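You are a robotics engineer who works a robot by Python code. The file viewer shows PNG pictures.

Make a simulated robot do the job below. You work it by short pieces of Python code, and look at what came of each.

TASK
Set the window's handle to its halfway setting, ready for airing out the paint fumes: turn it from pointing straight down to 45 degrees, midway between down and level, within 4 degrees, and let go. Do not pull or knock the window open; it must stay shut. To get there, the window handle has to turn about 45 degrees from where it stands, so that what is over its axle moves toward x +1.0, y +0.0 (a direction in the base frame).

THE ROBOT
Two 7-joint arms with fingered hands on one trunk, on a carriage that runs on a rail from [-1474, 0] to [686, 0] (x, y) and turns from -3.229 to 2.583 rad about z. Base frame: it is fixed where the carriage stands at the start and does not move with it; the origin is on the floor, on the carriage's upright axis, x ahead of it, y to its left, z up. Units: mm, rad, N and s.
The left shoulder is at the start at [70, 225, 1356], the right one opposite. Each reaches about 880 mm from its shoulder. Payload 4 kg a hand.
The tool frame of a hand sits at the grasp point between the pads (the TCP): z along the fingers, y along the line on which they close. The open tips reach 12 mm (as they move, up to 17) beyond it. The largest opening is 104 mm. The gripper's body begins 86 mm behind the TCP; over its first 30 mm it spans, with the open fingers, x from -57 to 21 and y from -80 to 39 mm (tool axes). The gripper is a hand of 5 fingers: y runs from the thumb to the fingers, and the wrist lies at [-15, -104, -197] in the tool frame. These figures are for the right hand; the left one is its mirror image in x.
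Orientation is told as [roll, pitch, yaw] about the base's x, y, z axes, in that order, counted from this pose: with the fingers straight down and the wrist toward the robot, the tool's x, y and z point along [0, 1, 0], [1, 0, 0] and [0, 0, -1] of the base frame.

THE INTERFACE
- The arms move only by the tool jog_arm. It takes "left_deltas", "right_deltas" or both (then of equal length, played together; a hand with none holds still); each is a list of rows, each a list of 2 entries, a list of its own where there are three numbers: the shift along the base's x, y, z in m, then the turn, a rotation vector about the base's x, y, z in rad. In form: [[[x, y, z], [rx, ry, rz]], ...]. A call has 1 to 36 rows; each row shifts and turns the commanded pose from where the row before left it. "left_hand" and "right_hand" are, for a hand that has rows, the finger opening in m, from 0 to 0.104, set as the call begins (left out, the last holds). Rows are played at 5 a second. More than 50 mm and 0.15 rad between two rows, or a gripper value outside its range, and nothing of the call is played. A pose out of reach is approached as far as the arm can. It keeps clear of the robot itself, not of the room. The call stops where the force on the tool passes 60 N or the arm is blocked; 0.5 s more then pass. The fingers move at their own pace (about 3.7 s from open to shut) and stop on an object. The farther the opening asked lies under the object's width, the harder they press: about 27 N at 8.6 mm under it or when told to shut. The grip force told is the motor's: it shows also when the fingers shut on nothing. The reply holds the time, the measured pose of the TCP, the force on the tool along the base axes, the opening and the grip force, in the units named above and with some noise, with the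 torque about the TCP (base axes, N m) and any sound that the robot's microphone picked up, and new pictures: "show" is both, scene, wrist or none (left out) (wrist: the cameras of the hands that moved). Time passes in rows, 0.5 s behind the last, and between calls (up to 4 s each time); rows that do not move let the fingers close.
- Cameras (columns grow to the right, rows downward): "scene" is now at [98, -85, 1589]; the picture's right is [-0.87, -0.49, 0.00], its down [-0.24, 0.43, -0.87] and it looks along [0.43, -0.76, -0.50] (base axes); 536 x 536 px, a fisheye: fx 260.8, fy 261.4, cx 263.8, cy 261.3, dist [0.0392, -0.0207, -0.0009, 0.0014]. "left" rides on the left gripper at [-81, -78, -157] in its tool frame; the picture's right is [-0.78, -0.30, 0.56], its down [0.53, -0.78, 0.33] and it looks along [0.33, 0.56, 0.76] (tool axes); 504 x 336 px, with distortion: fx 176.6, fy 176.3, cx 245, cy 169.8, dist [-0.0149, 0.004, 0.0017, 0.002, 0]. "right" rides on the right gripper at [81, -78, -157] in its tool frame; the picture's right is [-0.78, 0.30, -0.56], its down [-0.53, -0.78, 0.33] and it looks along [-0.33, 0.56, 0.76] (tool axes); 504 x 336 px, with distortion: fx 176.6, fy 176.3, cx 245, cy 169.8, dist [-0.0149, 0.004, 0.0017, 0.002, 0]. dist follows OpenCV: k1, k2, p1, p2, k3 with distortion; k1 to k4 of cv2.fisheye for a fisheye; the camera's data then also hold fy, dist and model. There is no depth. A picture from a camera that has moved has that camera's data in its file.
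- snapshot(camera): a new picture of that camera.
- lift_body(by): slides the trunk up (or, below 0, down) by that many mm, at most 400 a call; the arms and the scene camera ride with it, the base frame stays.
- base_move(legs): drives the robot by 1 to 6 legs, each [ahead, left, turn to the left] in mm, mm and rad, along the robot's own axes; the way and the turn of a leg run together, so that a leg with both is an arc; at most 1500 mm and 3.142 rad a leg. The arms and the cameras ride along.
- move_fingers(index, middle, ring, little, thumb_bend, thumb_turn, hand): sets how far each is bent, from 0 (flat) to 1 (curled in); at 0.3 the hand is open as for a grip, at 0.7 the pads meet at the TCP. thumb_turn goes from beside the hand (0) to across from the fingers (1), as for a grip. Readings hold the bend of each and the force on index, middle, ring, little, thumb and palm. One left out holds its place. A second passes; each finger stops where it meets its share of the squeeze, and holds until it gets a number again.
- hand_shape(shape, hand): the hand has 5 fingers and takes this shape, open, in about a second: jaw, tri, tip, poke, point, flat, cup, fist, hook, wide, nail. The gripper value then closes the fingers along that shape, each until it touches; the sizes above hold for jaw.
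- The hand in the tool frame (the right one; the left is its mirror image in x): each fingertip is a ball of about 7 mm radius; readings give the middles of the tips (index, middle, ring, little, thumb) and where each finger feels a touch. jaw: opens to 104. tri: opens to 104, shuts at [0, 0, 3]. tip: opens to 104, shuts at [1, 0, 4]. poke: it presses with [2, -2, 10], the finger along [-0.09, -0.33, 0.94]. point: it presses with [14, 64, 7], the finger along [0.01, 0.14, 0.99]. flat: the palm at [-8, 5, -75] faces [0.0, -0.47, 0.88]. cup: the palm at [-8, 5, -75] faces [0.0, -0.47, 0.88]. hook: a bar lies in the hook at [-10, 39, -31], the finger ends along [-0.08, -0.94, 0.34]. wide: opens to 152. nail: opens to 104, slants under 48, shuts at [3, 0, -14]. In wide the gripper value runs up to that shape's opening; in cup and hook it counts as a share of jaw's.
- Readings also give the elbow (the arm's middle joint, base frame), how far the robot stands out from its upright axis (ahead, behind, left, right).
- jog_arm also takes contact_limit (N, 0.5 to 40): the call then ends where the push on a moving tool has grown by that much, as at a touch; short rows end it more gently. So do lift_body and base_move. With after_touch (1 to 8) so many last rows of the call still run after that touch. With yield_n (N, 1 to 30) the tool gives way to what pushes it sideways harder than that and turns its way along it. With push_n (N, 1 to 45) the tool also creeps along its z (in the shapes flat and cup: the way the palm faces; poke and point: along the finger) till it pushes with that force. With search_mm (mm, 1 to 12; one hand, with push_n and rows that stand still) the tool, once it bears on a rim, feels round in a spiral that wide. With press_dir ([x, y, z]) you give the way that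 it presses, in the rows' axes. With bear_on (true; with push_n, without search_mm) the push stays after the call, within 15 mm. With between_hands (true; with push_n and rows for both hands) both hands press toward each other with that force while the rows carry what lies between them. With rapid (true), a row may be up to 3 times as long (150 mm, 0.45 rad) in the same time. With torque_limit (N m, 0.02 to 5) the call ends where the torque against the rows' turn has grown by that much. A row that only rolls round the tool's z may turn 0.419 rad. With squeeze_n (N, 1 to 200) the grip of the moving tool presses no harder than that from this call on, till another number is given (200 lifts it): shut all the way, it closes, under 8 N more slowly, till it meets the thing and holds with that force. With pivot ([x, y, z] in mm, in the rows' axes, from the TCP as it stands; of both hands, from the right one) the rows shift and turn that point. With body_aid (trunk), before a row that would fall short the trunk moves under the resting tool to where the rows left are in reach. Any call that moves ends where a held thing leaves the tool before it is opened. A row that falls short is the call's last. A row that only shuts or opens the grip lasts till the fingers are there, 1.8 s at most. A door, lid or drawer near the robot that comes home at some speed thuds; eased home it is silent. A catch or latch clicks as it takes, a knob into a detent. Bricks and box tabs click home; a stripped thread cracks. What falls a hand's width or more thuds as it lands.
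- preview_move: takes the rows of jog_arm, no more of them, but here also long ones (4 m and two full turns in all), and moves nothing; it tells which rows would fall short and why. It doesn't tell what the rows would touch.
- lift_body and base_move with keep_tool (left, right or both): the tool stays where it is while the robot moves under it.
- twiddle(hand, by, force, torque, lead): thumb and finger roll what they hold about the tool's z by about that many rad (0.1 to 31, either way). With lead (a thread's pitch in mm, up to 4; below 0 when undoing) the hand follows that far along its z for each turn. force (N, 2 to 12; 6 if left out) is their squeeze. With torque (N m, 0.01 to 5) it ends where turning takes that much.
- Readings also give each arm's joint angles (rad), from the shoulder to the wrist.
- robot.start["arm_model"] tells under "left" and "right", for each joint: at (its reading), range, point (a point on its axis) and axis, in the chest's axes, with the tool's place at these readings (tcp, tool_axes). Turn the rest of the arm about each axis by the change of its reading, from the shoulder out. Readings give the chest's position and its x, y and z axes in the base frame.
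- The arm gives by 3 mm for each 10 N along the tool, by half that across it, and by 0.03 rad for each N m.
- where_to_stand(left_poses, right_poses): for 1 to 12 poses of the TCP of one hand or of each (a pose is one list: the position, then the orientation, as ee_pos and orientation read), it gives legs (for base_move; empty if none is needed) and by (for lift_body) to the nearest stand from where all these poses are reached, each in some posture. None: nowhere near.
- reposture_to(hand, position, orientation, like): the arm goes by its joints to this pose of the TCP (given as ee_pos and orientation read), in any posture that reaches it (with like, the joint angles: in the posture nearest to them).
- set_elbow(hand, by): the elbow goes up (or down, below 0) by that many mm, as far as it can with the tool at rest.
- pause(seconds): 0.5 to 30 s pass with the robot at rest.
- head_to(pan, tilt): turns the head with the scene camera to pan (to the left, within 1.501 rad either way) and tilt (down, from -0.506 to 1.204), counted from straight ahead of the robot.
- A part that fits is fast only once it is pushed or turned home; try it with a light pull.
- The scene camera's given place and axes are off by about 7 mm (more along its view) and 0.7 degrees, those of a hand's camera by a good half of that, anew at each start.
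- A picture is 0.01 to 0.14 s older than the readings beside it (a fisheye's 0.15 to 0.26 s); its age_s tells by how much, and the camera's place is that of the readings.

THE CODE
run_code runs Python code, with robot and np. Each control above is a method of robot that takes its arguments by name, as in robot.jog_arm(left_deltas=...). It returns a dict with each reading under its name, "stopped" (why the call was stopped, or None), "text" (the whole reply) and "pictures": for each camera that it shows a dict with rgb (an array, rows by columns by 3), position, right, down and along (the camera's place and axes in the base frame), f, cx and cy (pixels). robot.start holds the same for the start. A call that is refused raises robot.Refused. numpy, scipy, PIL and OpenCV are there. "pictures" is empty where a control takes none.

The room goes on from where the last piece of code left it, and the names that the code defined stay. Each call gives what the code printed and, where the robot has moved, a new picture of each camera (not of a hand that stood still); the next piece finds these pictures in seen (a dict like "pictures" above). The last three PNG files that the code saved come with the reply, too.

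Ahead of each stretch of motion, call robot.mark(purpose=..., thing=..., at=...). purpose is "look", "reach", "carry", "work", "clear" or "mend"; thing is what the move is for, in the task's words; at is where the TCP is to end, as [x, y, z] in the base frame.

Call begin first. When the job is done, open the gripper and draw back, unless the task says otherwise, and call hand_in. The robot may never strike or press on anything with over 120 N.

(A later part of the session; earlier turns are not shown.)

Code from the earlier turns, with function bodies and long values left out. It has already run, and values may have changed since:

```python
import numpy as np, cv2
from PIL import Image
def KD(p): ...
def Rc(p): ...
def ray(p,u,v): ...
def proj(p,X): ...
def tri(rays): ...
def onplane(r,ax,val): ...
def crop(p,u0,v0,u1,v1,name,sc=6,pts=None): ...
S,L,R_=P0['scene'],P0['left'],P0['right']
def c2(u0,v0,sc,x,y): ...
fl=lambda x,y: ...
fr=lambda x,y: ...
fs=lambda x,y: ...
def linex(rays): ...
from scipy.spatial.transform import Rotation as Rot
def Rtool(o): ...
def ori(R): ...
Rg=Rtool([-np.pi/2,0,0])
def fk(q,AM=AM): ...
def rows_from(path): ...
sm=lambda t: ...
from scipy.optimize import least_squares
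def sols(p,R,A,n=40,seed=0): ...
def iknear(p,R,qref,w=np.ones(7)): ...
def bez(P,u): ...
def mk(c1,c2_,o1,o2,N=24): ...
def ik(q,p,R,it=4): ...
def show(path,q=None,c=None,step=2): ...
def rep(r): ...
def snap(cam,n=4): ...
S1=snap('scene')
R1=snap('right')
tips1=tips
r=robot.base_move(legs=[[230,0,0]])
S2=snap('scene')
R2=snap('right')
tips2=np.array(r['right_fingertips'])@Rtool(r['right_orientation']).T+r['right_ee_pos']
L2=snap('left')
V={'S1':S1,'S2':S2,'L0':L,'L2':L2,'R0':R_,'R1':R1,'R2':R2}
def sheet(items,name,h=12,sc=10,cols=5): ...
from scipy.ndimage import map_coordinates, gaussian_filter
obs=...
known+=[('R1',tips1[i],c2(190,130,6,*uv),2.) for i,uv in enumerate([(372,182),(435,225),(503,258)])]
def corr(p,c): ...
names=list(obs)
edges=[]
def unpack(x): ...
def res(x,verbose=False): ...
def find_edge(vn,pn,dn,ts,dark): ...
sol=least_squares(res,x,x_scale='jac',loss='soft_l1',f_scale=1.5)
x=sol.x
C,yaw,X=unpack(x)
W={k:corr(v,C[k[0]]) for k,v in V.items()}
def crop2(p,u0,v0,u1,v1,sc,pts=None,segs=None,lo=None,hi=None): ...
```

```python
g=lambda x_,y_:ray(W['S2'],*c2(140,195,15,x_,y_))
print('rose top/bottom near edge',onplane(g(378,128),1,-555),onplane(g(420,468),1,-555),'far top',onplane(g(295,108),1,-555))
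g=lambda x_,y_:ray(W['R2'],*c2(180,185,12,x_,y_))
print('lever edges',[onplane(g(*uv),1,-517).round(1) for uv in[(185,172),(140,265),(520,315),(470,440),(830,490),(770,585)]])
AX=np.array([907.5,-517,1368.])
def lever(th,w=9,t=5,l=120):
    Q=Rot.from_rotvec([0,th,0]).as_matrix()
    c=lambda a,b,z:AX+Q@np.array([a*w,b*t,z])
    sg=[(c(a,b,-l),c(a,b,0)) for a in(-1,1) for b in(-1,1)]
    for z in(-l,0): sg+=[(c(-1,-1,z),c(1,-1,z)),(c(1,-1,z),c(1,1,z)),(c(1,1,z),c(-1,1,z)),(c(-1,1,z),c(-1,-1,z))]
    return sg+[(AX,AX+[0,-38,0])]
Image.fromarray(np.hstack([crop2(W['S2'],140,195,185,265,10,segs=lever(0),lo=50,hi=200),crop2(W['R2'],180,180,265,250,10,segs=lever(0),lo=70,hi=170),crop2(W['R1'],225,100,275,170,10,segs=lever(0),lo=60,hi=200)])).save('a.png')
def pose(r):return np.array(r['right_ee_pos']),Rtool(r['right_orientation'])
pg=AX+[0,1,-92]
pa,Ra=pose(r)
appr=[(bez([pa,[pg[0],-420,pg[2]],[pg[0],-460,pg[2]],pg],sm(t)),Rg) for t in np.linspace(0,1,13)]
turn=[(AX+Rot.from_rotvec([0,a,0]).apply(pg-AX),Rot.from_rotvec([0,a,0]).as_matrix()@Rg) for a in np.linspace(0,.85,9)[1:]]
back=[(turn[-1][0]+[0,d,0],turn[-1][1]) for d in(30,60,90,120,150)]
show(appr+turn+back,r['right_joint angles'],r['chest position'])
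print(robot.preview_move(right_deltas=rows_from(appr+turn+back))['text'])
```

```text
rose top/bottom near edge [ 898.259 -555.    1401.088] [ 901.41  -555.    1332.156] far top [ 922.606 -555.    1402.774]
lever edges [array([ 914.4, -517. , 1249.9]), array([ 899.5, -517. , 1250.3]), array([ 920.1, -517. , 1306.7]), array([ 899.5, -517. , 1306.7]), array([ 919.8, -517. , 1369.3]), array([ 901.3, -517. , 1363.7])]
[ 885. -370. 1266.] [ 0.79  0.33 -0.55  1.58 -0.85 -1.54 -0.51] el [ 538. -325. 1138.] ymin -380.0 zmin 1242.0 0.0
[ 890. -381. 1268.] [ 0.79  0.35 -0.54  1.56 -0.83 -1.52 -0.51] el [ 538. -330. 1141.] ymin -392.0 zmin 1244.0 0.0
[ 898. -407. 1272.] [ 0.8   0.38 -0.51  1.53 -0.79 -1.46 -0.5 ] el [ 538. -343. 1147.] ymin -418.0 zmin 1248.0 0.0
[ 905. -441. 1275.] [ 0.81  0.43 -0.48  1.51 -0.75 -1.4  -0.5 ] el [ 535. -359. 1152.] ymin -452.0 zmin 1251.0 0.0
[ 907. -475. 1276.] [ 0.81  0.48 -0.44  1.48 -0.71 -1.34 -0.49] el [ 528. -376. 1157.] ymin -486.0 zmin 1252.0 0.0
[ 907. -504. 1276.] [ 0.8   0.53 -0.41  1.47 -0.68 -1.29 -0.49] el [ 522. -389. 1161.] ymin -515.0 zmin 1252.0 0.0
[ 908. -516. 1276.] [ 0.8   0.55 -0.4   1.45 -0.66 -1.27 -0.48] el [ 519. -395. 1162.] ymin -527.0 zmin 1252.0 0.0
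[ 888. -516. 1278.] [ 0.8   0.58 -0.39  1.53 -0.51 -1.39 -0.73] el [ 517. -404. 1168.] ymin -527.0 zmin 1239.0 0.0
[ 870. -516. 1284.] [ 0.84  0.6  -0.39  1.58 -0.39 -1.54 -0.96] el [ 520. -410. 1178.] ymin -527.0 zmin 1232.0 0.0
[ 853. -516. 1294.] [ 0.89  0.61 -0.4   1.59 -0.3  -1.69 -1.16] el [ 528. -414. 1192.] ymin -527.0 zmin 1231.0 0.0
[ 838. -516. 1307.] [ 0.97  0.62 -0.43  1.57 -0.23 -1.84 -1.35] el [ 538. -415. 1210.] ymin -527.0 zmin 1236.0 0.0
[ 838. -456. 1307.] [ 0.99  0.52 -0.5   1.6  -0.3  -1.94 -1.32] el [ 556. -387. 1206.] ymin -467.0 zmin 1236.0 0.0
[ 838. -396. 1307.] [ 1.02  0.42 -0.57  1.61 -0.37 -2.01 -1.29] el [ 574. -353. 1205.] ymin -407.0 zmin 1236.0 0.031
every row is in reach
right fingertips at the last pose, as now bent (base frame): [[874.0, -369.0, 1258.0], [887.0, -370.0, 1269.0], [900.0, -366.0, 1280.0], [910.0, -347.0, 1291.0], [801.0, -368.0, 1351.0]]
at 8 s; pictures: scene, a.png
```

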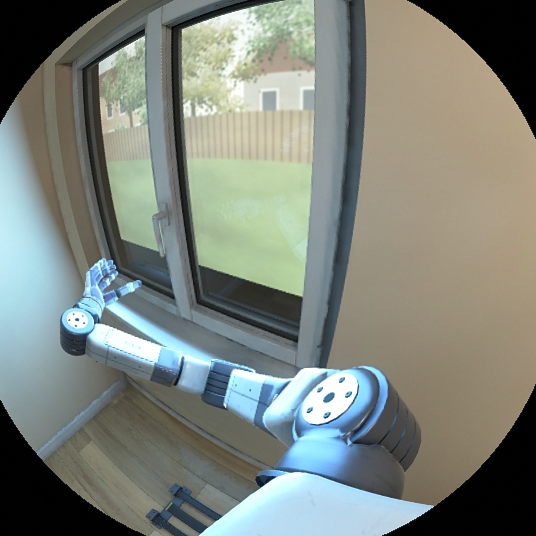

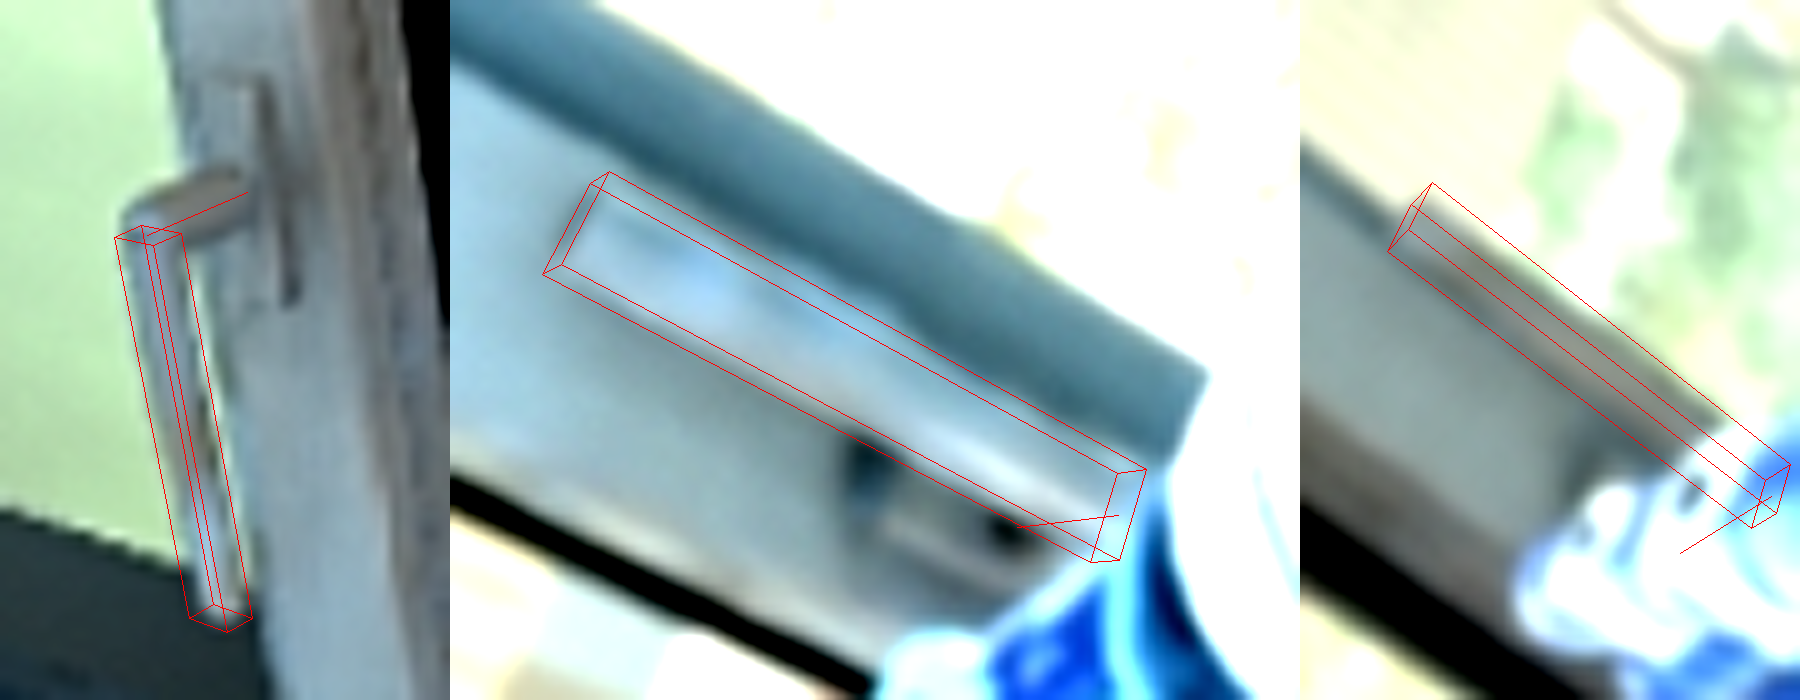

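```python
AX=np.array([908.3,-517.5,1368.])
pg=AX+[0,2.5,-92]
appr=[(bez([pa,[pg[0],-420,pg[2]],[pg[0],-460,pg[2]],pg],sm(t)),Rg) for t in np.linspace(0,1,12)]
robot.mark(purpose="reach",thing="window handle",at=pg.tolist())
r=robot.jog_arm(right_deltas=rows_from(appr),right_hand=0.05);rep(r)
r3=r
V['S3']=snap('scene');V['R3']=snap('right')
for k in('S3','R3'):W[k]=corr(V[k],C[k[0]])
p_,Rn=pose(r);tips3=np.array(r['right_fingertips'])@Rn.T+p_
Image.fromarray(np.hstack([crop2(W['S3'],115,195,195,295,8,pts=tips3,segs=lever(0)),crop2(W['R3'],170,130,330,290,5,pts=tips3,segs=lever(0))])).save('a.png')
```

```text
stopped: None
t: 10.2
right_ee_pos: [910.7, -514.6, 1274.6]
right_orientation: [-1.568, 0.004, 0.002]
right_contact_force: [-0.9, -0.2, 2.2]
right_ft_torque: [0.0, 0.02, 0.03]
right_gripper_width: 49.7
right_finger_force: 0.1
right_shape: jaw
right_bend: [0.51, 0.5, 0.51, 0.51, 0.5, 1.0]
right_finger forces: [0.1, 0.0, 0.1, 0.0, 0.0, 0.0]
right_fingertips: [[5.9, 32.3, 4.2], [-11.3, 33.0, 4.6], [-26.7, 31.8, 0.1], [-42.5, 35.3, -11.7], [-0.3, -32.0, 3.4]]
right_joint angles: [0.796, 0.532, -0.393, 1.447, -0.672, -1.262, -0.489]
right_elbow: [521.2, -392.0, 1157.7]
right joints allow a turn about the tool's z of: [1.745, -1.745]
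trunk travel left (down, up): [-851.0, 89.0]
robot x, y, heading: [227.3, 1.8, 0.002]
stands out: [750.0, 1921.0, 342.0, 528.0]
chest position: [226.6, -0.8, 1355.0]
chest axes: [[1.0, 0.0, 0.0], [0.0, 1.0, -0.0001], [0.0, 0.0001, 1.0]]
head pan, tilt: [-1.056, 0.52]
at 10 s; pictures: scene, right, a.png
```

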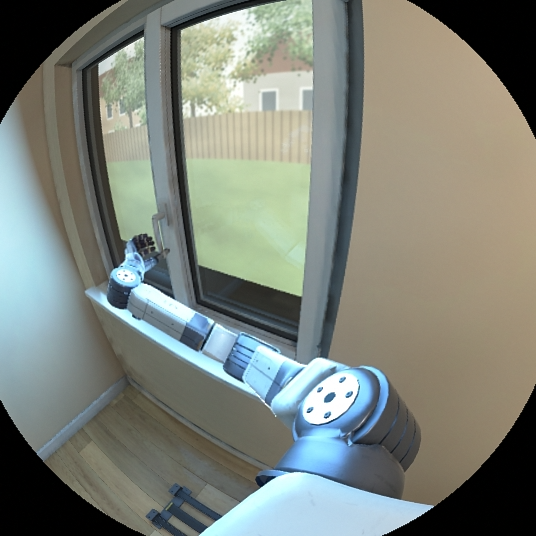

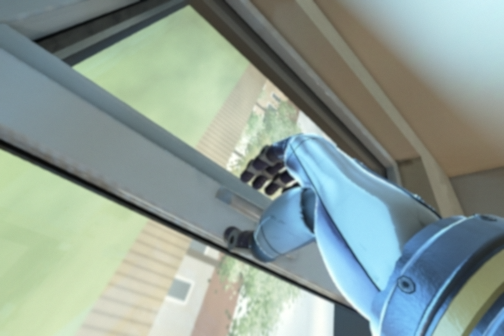

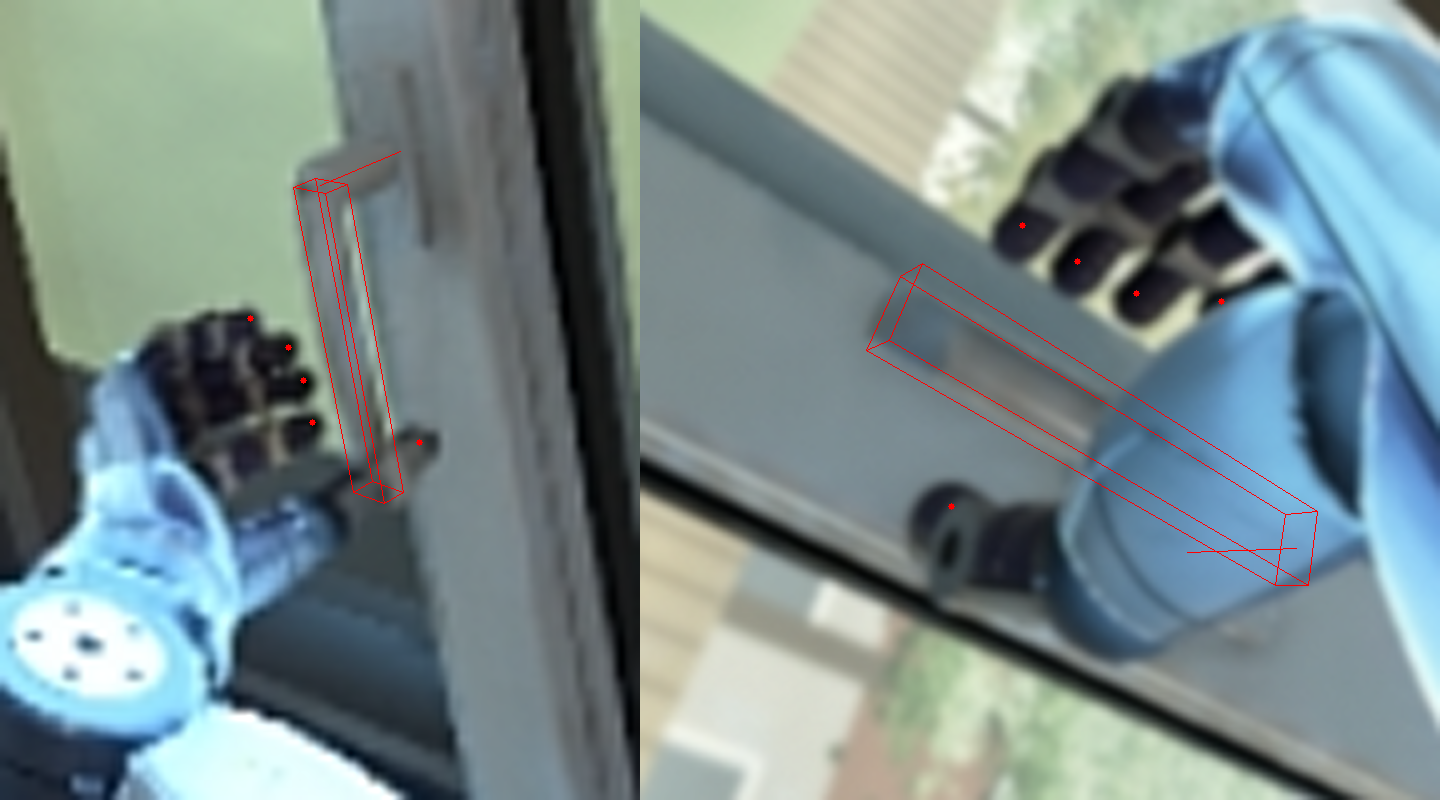

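```python
Z=[[0,0,0],[0,0,0]]
robot.mark(purpose="reach",thing="window handle",at=[908.7,-514.6,1274.6])
r=robot.jog_arm(right_deltas=[[[-.001,0,0],[0,0,0]]]*2+[Z]*5,right_hand=0.0);rep(r)
r4=r
def look(tag,th,n=4):
    V['S'+tag]=snap('scene',n);V['R'+tag]=snap('right',n)
    for k in('S'+tag,'R'+tag):W[k]=corr(V[k],C[k[0]])
    p_,Rn=pose(r);tp=np.array(r['right_fingertips'])@Rn.T+p_
    Image.fromarray(np.vstack([np.hstack([crop2(W['S'+tag],125,190,205,270,8,pts=a,segs=b),crop2(W['R'+tag],180,130,308,258,5,pts=a,segs=b)]) for a,b in((tp,lever(th)),(None,None))])).save('a.png')
look('4',0,2)
```

```text
stopped: stopped in row 6 (right hand): the held thing left the tool; the commanded pose is now the measured one
t: 14.2
right_ee_pos: [910.7, -506.6, 1275.5]
right_orientation: [-1.569, 0.0, 0.013]
right_contact_force: [0.7, 4.6, -0.5]
right_mean force: [2.53, 7.83, 0.88]
right_ft_torque: [0.02, 0.03, 0.0]
right_gripper_width: 9.1
right_finger_force: 5.2
right_shape: jaw
right_bend: [0.68, 0.68, 0.68, 0.7, 0.75, 1.0]
right_finger forces: [0.0, 0.6, 0.0, 0.1, 4.6, 0.0]
right_fingertips: [[6.1, 11.1, 2.5], [-10.7, 11.3, 2.9], [-28.5, 10.2, -0.5], [-42.5, 10.1, -11.8], [0.3, -0.1, -0.7]]
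right_touch: [-, [-14.8, 8.3, 10.7], -, -, [3.6, -0.8, 7.0]]
right_joint angles: [0.789, 0.529, -0.396, 1.464, -0.672, -1.267, -0.492]
right_elbow: [519.9, -393.9, 1156.7]
right joints allow a turn about the tool's z of: [1.745, -1.745]
trunk travel left (down, up): [-851.0, 89.0]
robot x, y, heading: [227.3, 1.8, 0.002]
stands out: [735.0, 1921.0, 343.0, 519.0]
chest position: [226.1, 0.4, 1355.9]
chest axes: [[1.0, -0.0003, -0.0002], [0.0003, 1.0, -0.0009], [0.0002, 0.0009, 1.0]]
head pan, tilt: [-1.056, 0.52]
stopped in row 6 (right hand): the held thing left the tool; the commanded pose is now the measured one
at 14 s; pictures: scene, right, a.png
```

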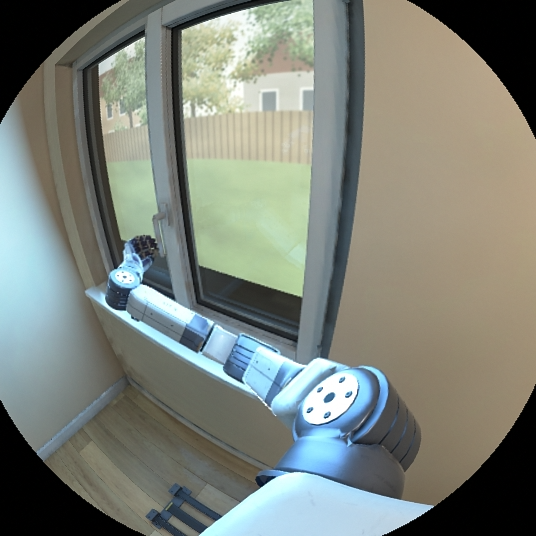

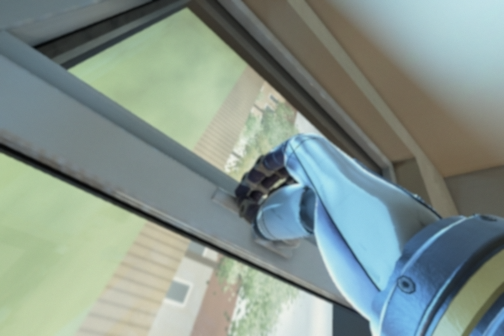

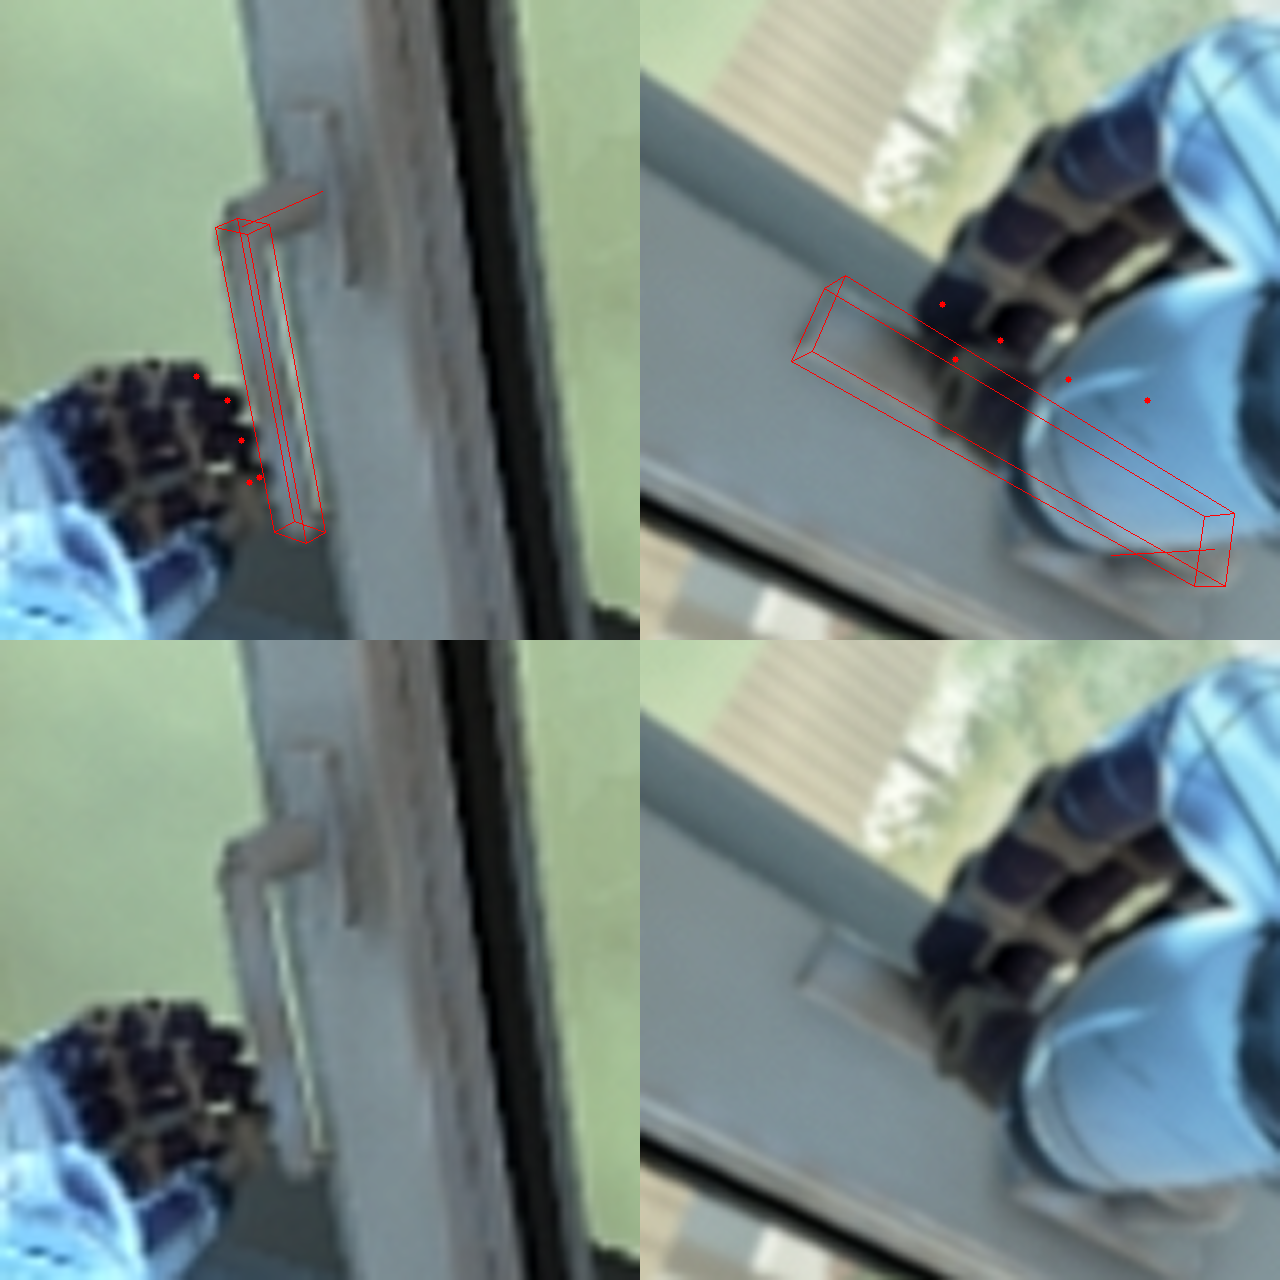

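```python
AX=np.array([909.,-519.5,1368.])
pg=np.array([909.,-523.5,1276.])
robot.mark(purpose="mend",thing="window handle",at=pg.tolist())
pa,Ra=pose(r)
pts=[pa+[0,1.5,0],pa+[-.5,2.5,0],pa+[-1,2.5,0],pa+[-1.5,2.5,0],pa+[-1.7,2.5,0],pa+[-1.7,1,0],pg+[0,12,0],pg+[0,6,0],pg+[0,2,0],pg]
path=[(pa,Ra)]+[(p,Rg) for p in pts]
r=robot.jog_arm(right_deltas=rows_from(path),right_hand=0.036);rep(r)
look('5',0,2)
```

```text
stopped: None
t: 16.5
right_ee_pos: [907.3, -526.7, 1276.5]
right_orientation: [-1.572, -0.001, -0.005]
right_contact_force: [-0.4, -0.6, -0.9]
right_ft_torque: [-0.03, 0.03, -0.03]
right_gripper_width: 35.0
right_finger_force: 0.1
right_shape: jaw
right_bend: [0.56, 0.57, 0.56, 0.56, 0.56, 1.0]
right_finger forces: [0.0, 0.0, 0.1, 0.0, 0.0, 0.1]
right_fingertips: [[5.9, 24.4, 4.5], [-11.0, 25.5, 4.1], [-27.9, 26.5, 1.4], [-42.5, 26.3, -11.5], [0.2, -25.6, 3.0]]
right_joint angles: [0.789, 0.55, -0.379, 1.443, -0.665, -1.244, -0.487]
right_elbow: [516.6, -394.1, 1163.2]
right joints allow a turn about the tool's z of: [1.745, -1.745]
trunk travel left (down, up): [-851.0, 89.0]
robot x, y, heading: [227.3, 1.8, 0.002]
stands out: [743.0, 1921.0, 341.0, 541.0]
chest position: [225.6, 0.8, 1355.4]
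chest axes: [[1.0, 0.0, 0.0001], [0.0, 1.0, 0.0001], [-0.0001, -0.0001, 1.0]]
head pan, tilt: [-1.056, 0.52]
at 17 s; pictures: scene, right, a.png
```

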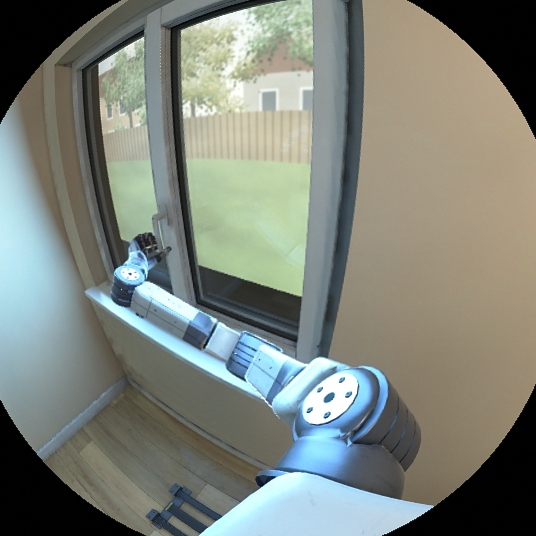

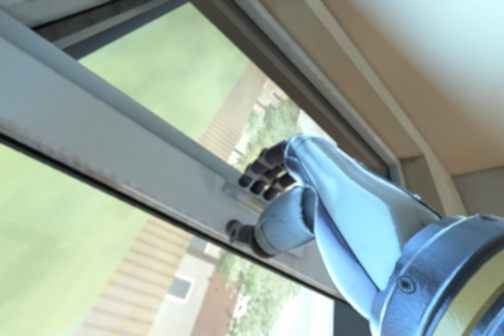

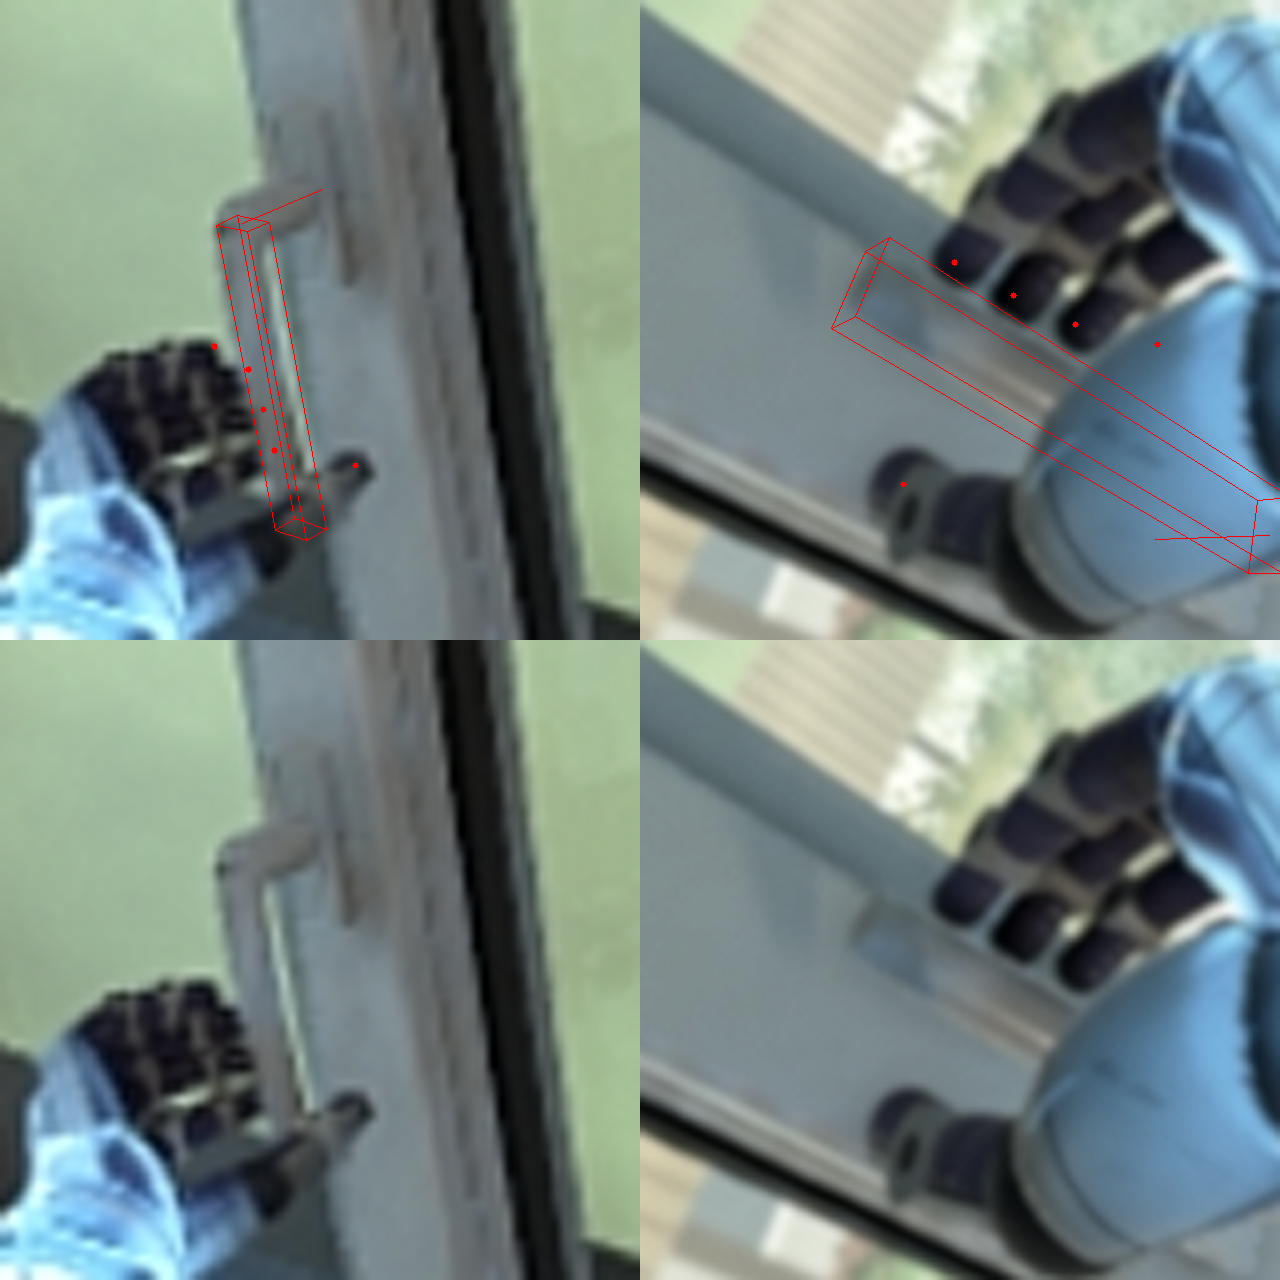

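```python
robot.mark(purpose="reach",thing="window handle",at=[909,-524.7,1276.5])
r=robot.jog_arm(right_deltas=[[[.0009,.001,0],[0,0,0]]]*2+[Z]*3,right_hand=0.0,squeeze_n=18);rep(r)
r6=r
look('6',0,2)
```

```text
stopped: None
t: 18.0
right_ee_pos: [910.9, -524.9, 1273.9]
right_orientation: [-1.574, 0.003, -0.005]
right_contact_force: [1.4, -0.9, 1.1]
right_mean force: [1.77, -0.35, 0.08]
right_ft_torque: [-0.02, 0.1, 0.0]
right_gripper_width: 10.3
right_finger_force: 18.2
right_shape: jaw
right_bend: [0.65, 0.65, 0.64, 0.69, 0.67, 1.0]
right_finger forces: [3.9, 2.7, 0.6, 1.4, 7.4, 0.0]
right_fingertips: [[6.3, 12.5, 4.2], [-10.2, 13.7, 4.4], [-27.8, 14.8, -1.1], [-42.1, 11.0, -12.2], [-0.3, -12.3, 2.9]]
right_touch: [[6.3, 9.2, 1.5], [-11.0, 8.2, 2.2], [-27.3, 9.1, -0.7], [-43.5, 7.4, -8.5], [0.1, -7.3, 1.4]]
right_joint angles: [0.796, 0.545, -0.382, 1.435, -0.668, -1.244, -0.489]
right_elbow: [517.3, -398.6, 1162.4]
right joints allow a turn about the tool's z of: [1.745, -1.745]
trunk travel left (down, up): [-851.0, 89.0]
robot x, y, heading: [227.3, 1.8, 0.002]
stands out: [737.0, 1921.0, 341.0, 539.0]
chest position: [227.2, -0.0, 1355.2]
chest axes: [[1.0, 0.0, -0.0006], [0.0, 1.0, 0.0], [0.0006, 0.0, 1.0]]
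head pan, tilt: [-1.056, 0.52]
at 18 s; pictures: scene, right, a.png
```

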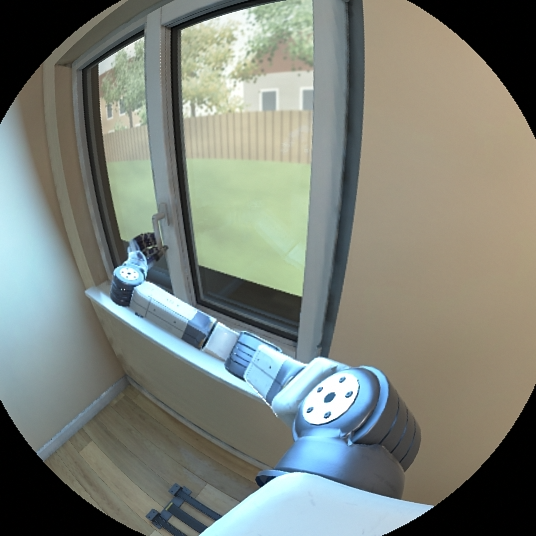

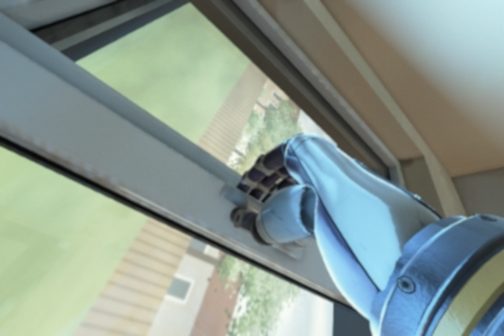

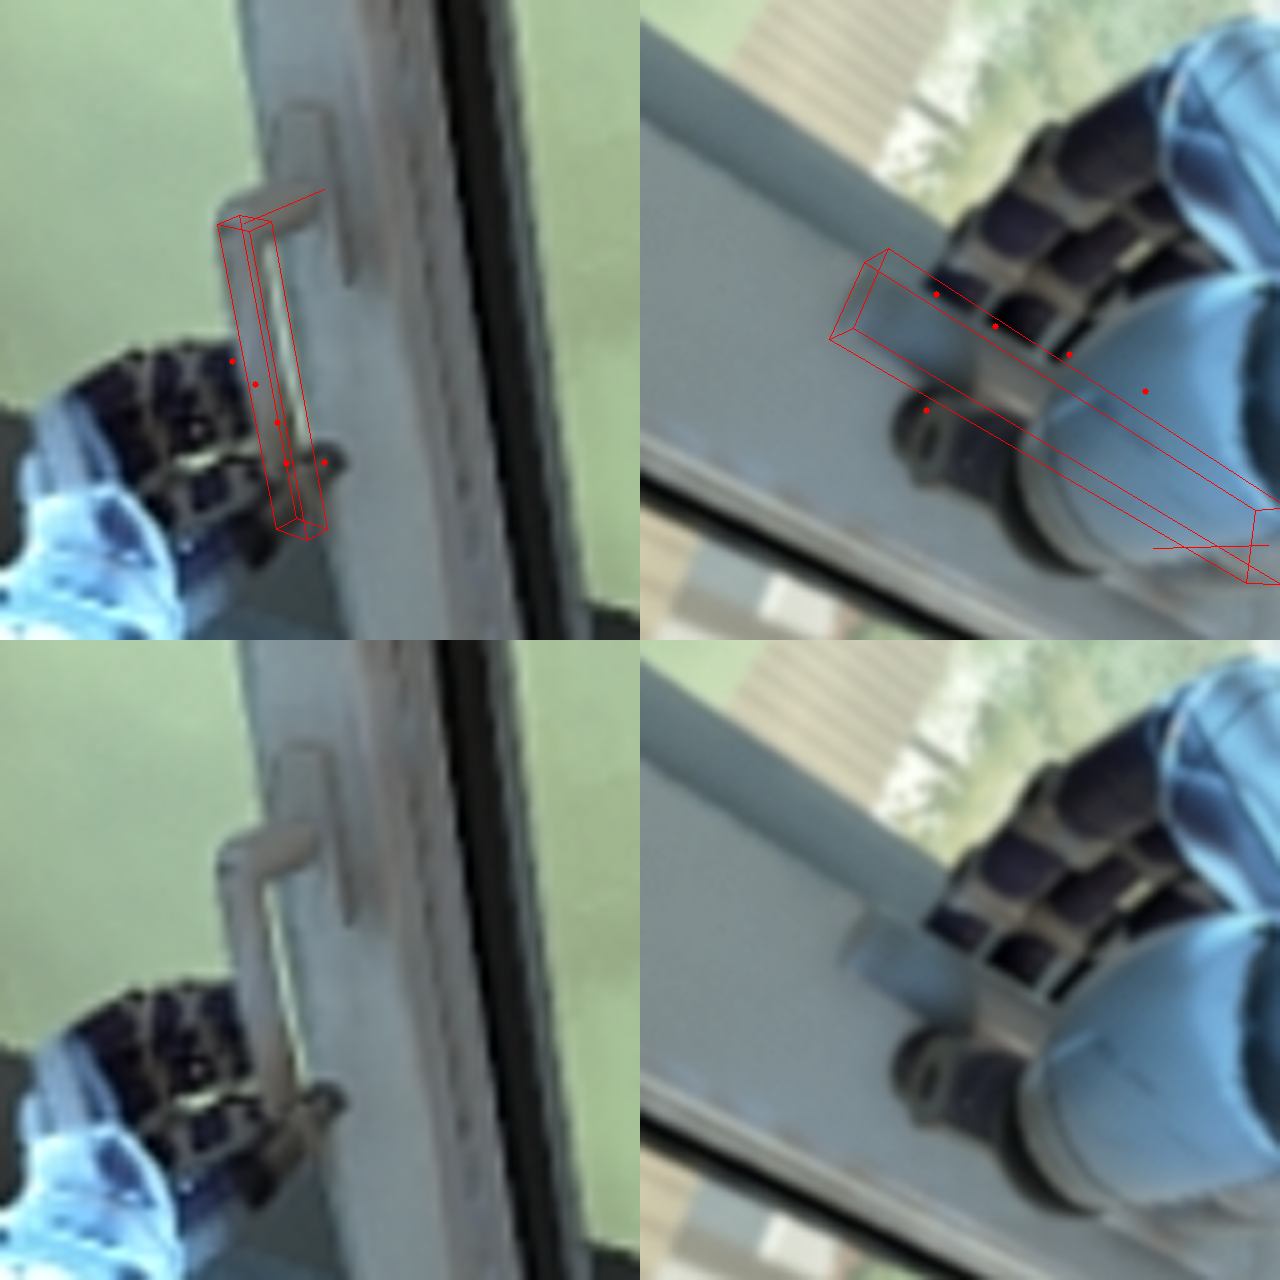

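```python
def readings(n=6):
    rs=[robot.snapshot(camera='right') for _ in range(n)]
    if 'right_ee_pos' not in rs[0]: return None
    return np.mean([x['right_ee_pos'] for x in rs],0),np.mean([x['right_orientation'] for x in rs],0)
AX=np.array([910.,-520,1368.])
pa=np.array([910.,-524.8,1275.])
path=[]
for t in np.linspace(0,1,19):
    a=np.pi/4*(.5*t+.5*sm(t));Q=Rot.from_rotvec([0,a,0]).as_matrix()
    path.append((AX+Q@(pa-AX),Q@Rg))
robot.mark(purpose="work",thing="window handle",at=path[-1][0].tolist())
r=robot.jog_arm(right_deltas=rows_from(path),contact_limit=35);rep(r)
r7=r;print(path[-1][0])
look('7',np.pi/4,3)
```

```text
stopped: None
t: 22.1
right_ee_pos: [860.9, -527.0, 1294.0]
right_orientation: [-1.57, 0.786, 0.01]
right_contact_force: [30.4, -4.6, -7.2]
right_ft_torque: [-0.08, -0.27, -0.05]
right_gripper_width: 11.0
right_finger_force: 18.1
right_shape: jaw
right_bend: [0.55, 0.61, 0.62, 0.69, 0.76, 1.0]
right_finger forces: [21.1, 9.5, 2.8, 2.5, 7.2, 0.1]
right_fingertips: [[3.7, 24.1, 6.0], [-11.0, 17.4, 6.3], [-28.8, 17.1, 1.4], [-42.1, 11.0, -12.2], [3.3, 0.1, -1.8]]
right_touch: [[6.7, 24.1, -0.9], [-9.9, 15.6, 2.2], [-26.0, 13.4, -2.1], [-42.1, 7.2, -10.3], [0.3, 5.3, -3.4]]
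right_joint angles: [0.937, 0.613, -0.405, 1.546, -0.255, -1.745, -1.293]
right_elbow: [535.0, -413.5, 1202.7]
right joints allow a turn about the tool's z of: [3.665, -2.094]
trunk travel left (down, up): [-851.0, 89.0]
robot x, y, heading: [227.4, 1.8, 0.002]
stands out: [697.0, 1921.0, 339.0, 543.0]
chest position: [236.8, -2.0, 1356.6]
chest axes: [[1.0, 0.0001, -0.0081], [-0.0001, 1.0, 0.0021], [0.0081, -0.0021, 1.0]]
head pan, tilt: [-1.056, 0.52]
[ 844.239 -524.8   1302.239]
at 22 s; pictures: scene, right, left, a.png
```

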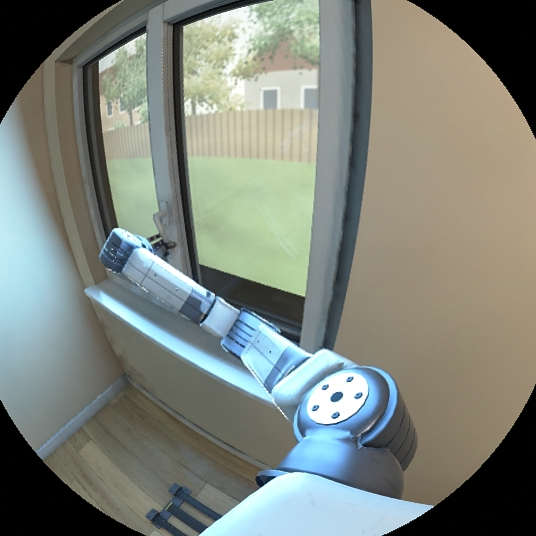

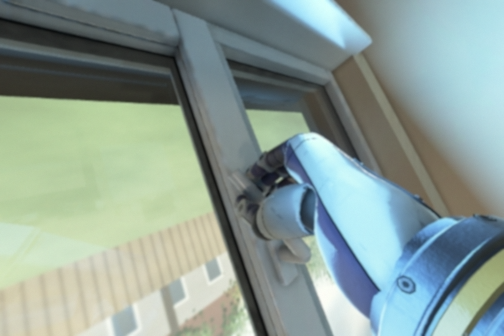

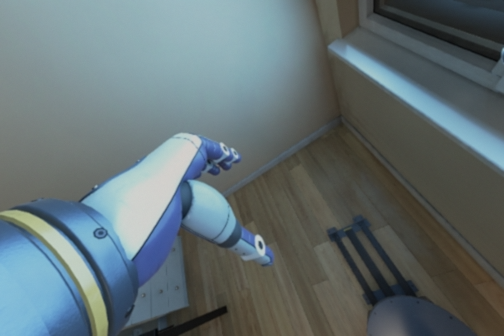

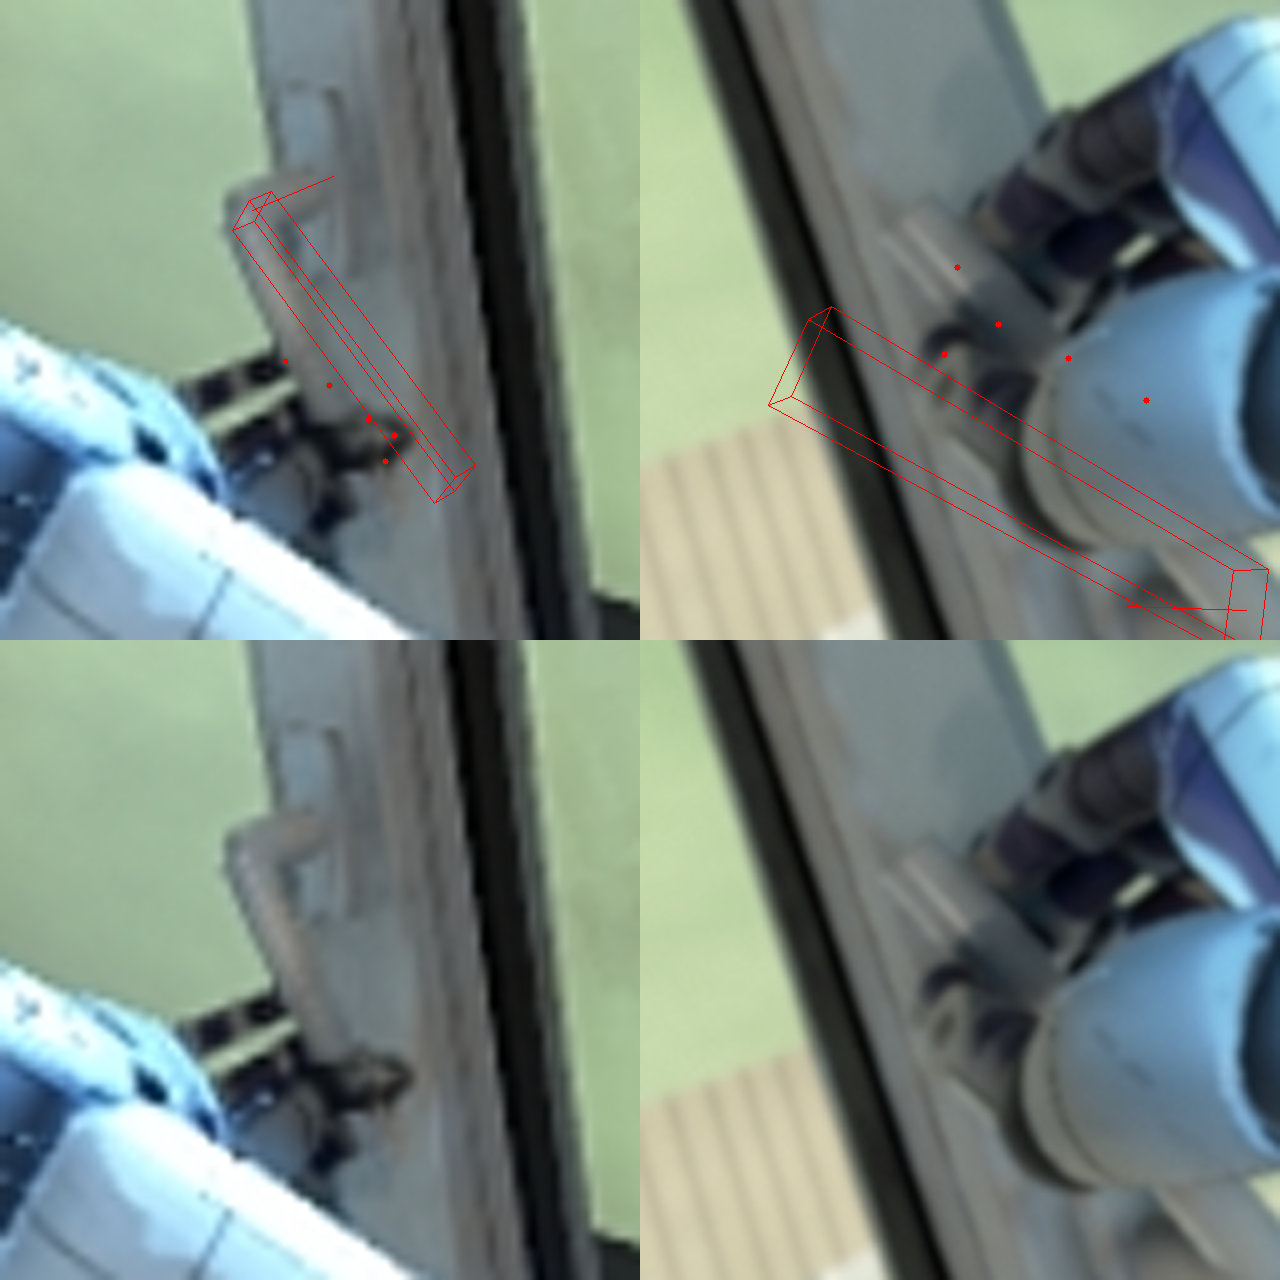

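```python
def ang(P): return np.degrees(np.arctan2(AX[0]-P[0],AX[2]-P[2])),np.hypot(AX[0]-P[0],AX[2]-P[2])
for tag,uv in(('R6',(862-640,300)),('R7',(905-640,222))):
    P=onplane(ray(W[tag],*c2(180,130,5,*uv)),1,-520);print(tag,P,ang(P))
def touch_ang(r):
    p_,Rn=pose(r);out=[]
    for i,t in enumerate(r['right_touch']):
        if t is None or isinstance(t,str):continue
        P=p_+Rn@np.array(t);a,rr=ang(P);out.append((i,round(a+np.degrees(np.arcsin(8/rr))*(1 if i<4 else -1),1),round(rr),round(P[1],1)))
    return out
print(touch_ang(r6));print(touch_ang(r7))
th=np.radians(23)
Image.fromarray(np.hstack([crop2(W['S7'],125,190,205,290,8,segs=lever(th)),crop2(W['R7'],200,140,330,300,5,segs=lever(th)),crop2(W['R7'],200,140,330,300,5,lo=40,hi=170)])).save('a.png')
print(proj(W['R7'],[X['A'],X['D'],X['E']]),proj(W['S7'],[X['A'],X['C'],X['E']]))
sheet([(n,vn,proj(W[vn],X[n])[0]) for vn,ns in(('R7','ADE'),('S7','ACE')) for n in ns],'b.png',cols=3)
```

```text
R6 [ 908.403 -520.    1249.183] (np.float64(0.7698862846599466), np.float64(118.8276536781115))
R7 [ 856.495 -520.    1263.732] (np.float64(27.164500467454882), np.float64(117.19496297798497))
[(0, np.float64(-1.2), 101, np.float64(-526.5)), (1, np.float64(-0.8), 84, np.float64(-527.1)), (2, np.float64(-1.8), 68, np.float64(-524.2)), (3, np.float64(-0.5), 51, np.float64(-516.3)), (4, np.float64(-1.0), 94, np.float64(-526.3))]
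[(0, np.float64(25.5), 103, np.float64(-526.0)), (1, np.float64(27.2), 84, np.float64(-529.0)), (2, np.float64(24.8), 68, np.float64(-524.6)), (3, np.float64(25.1), 51, np.float64(-516.4)), (4, np.float64(25.2), 90, np.float64(-523.6))]
[[173.177  55.333]
 [323.282  85.062]
 [371.244  41.088]] [[197.675 302.316]
 [174.014  22.784]
 [ 83.98  289.989]]
at 22 s; pictures: a.png, b.png
```

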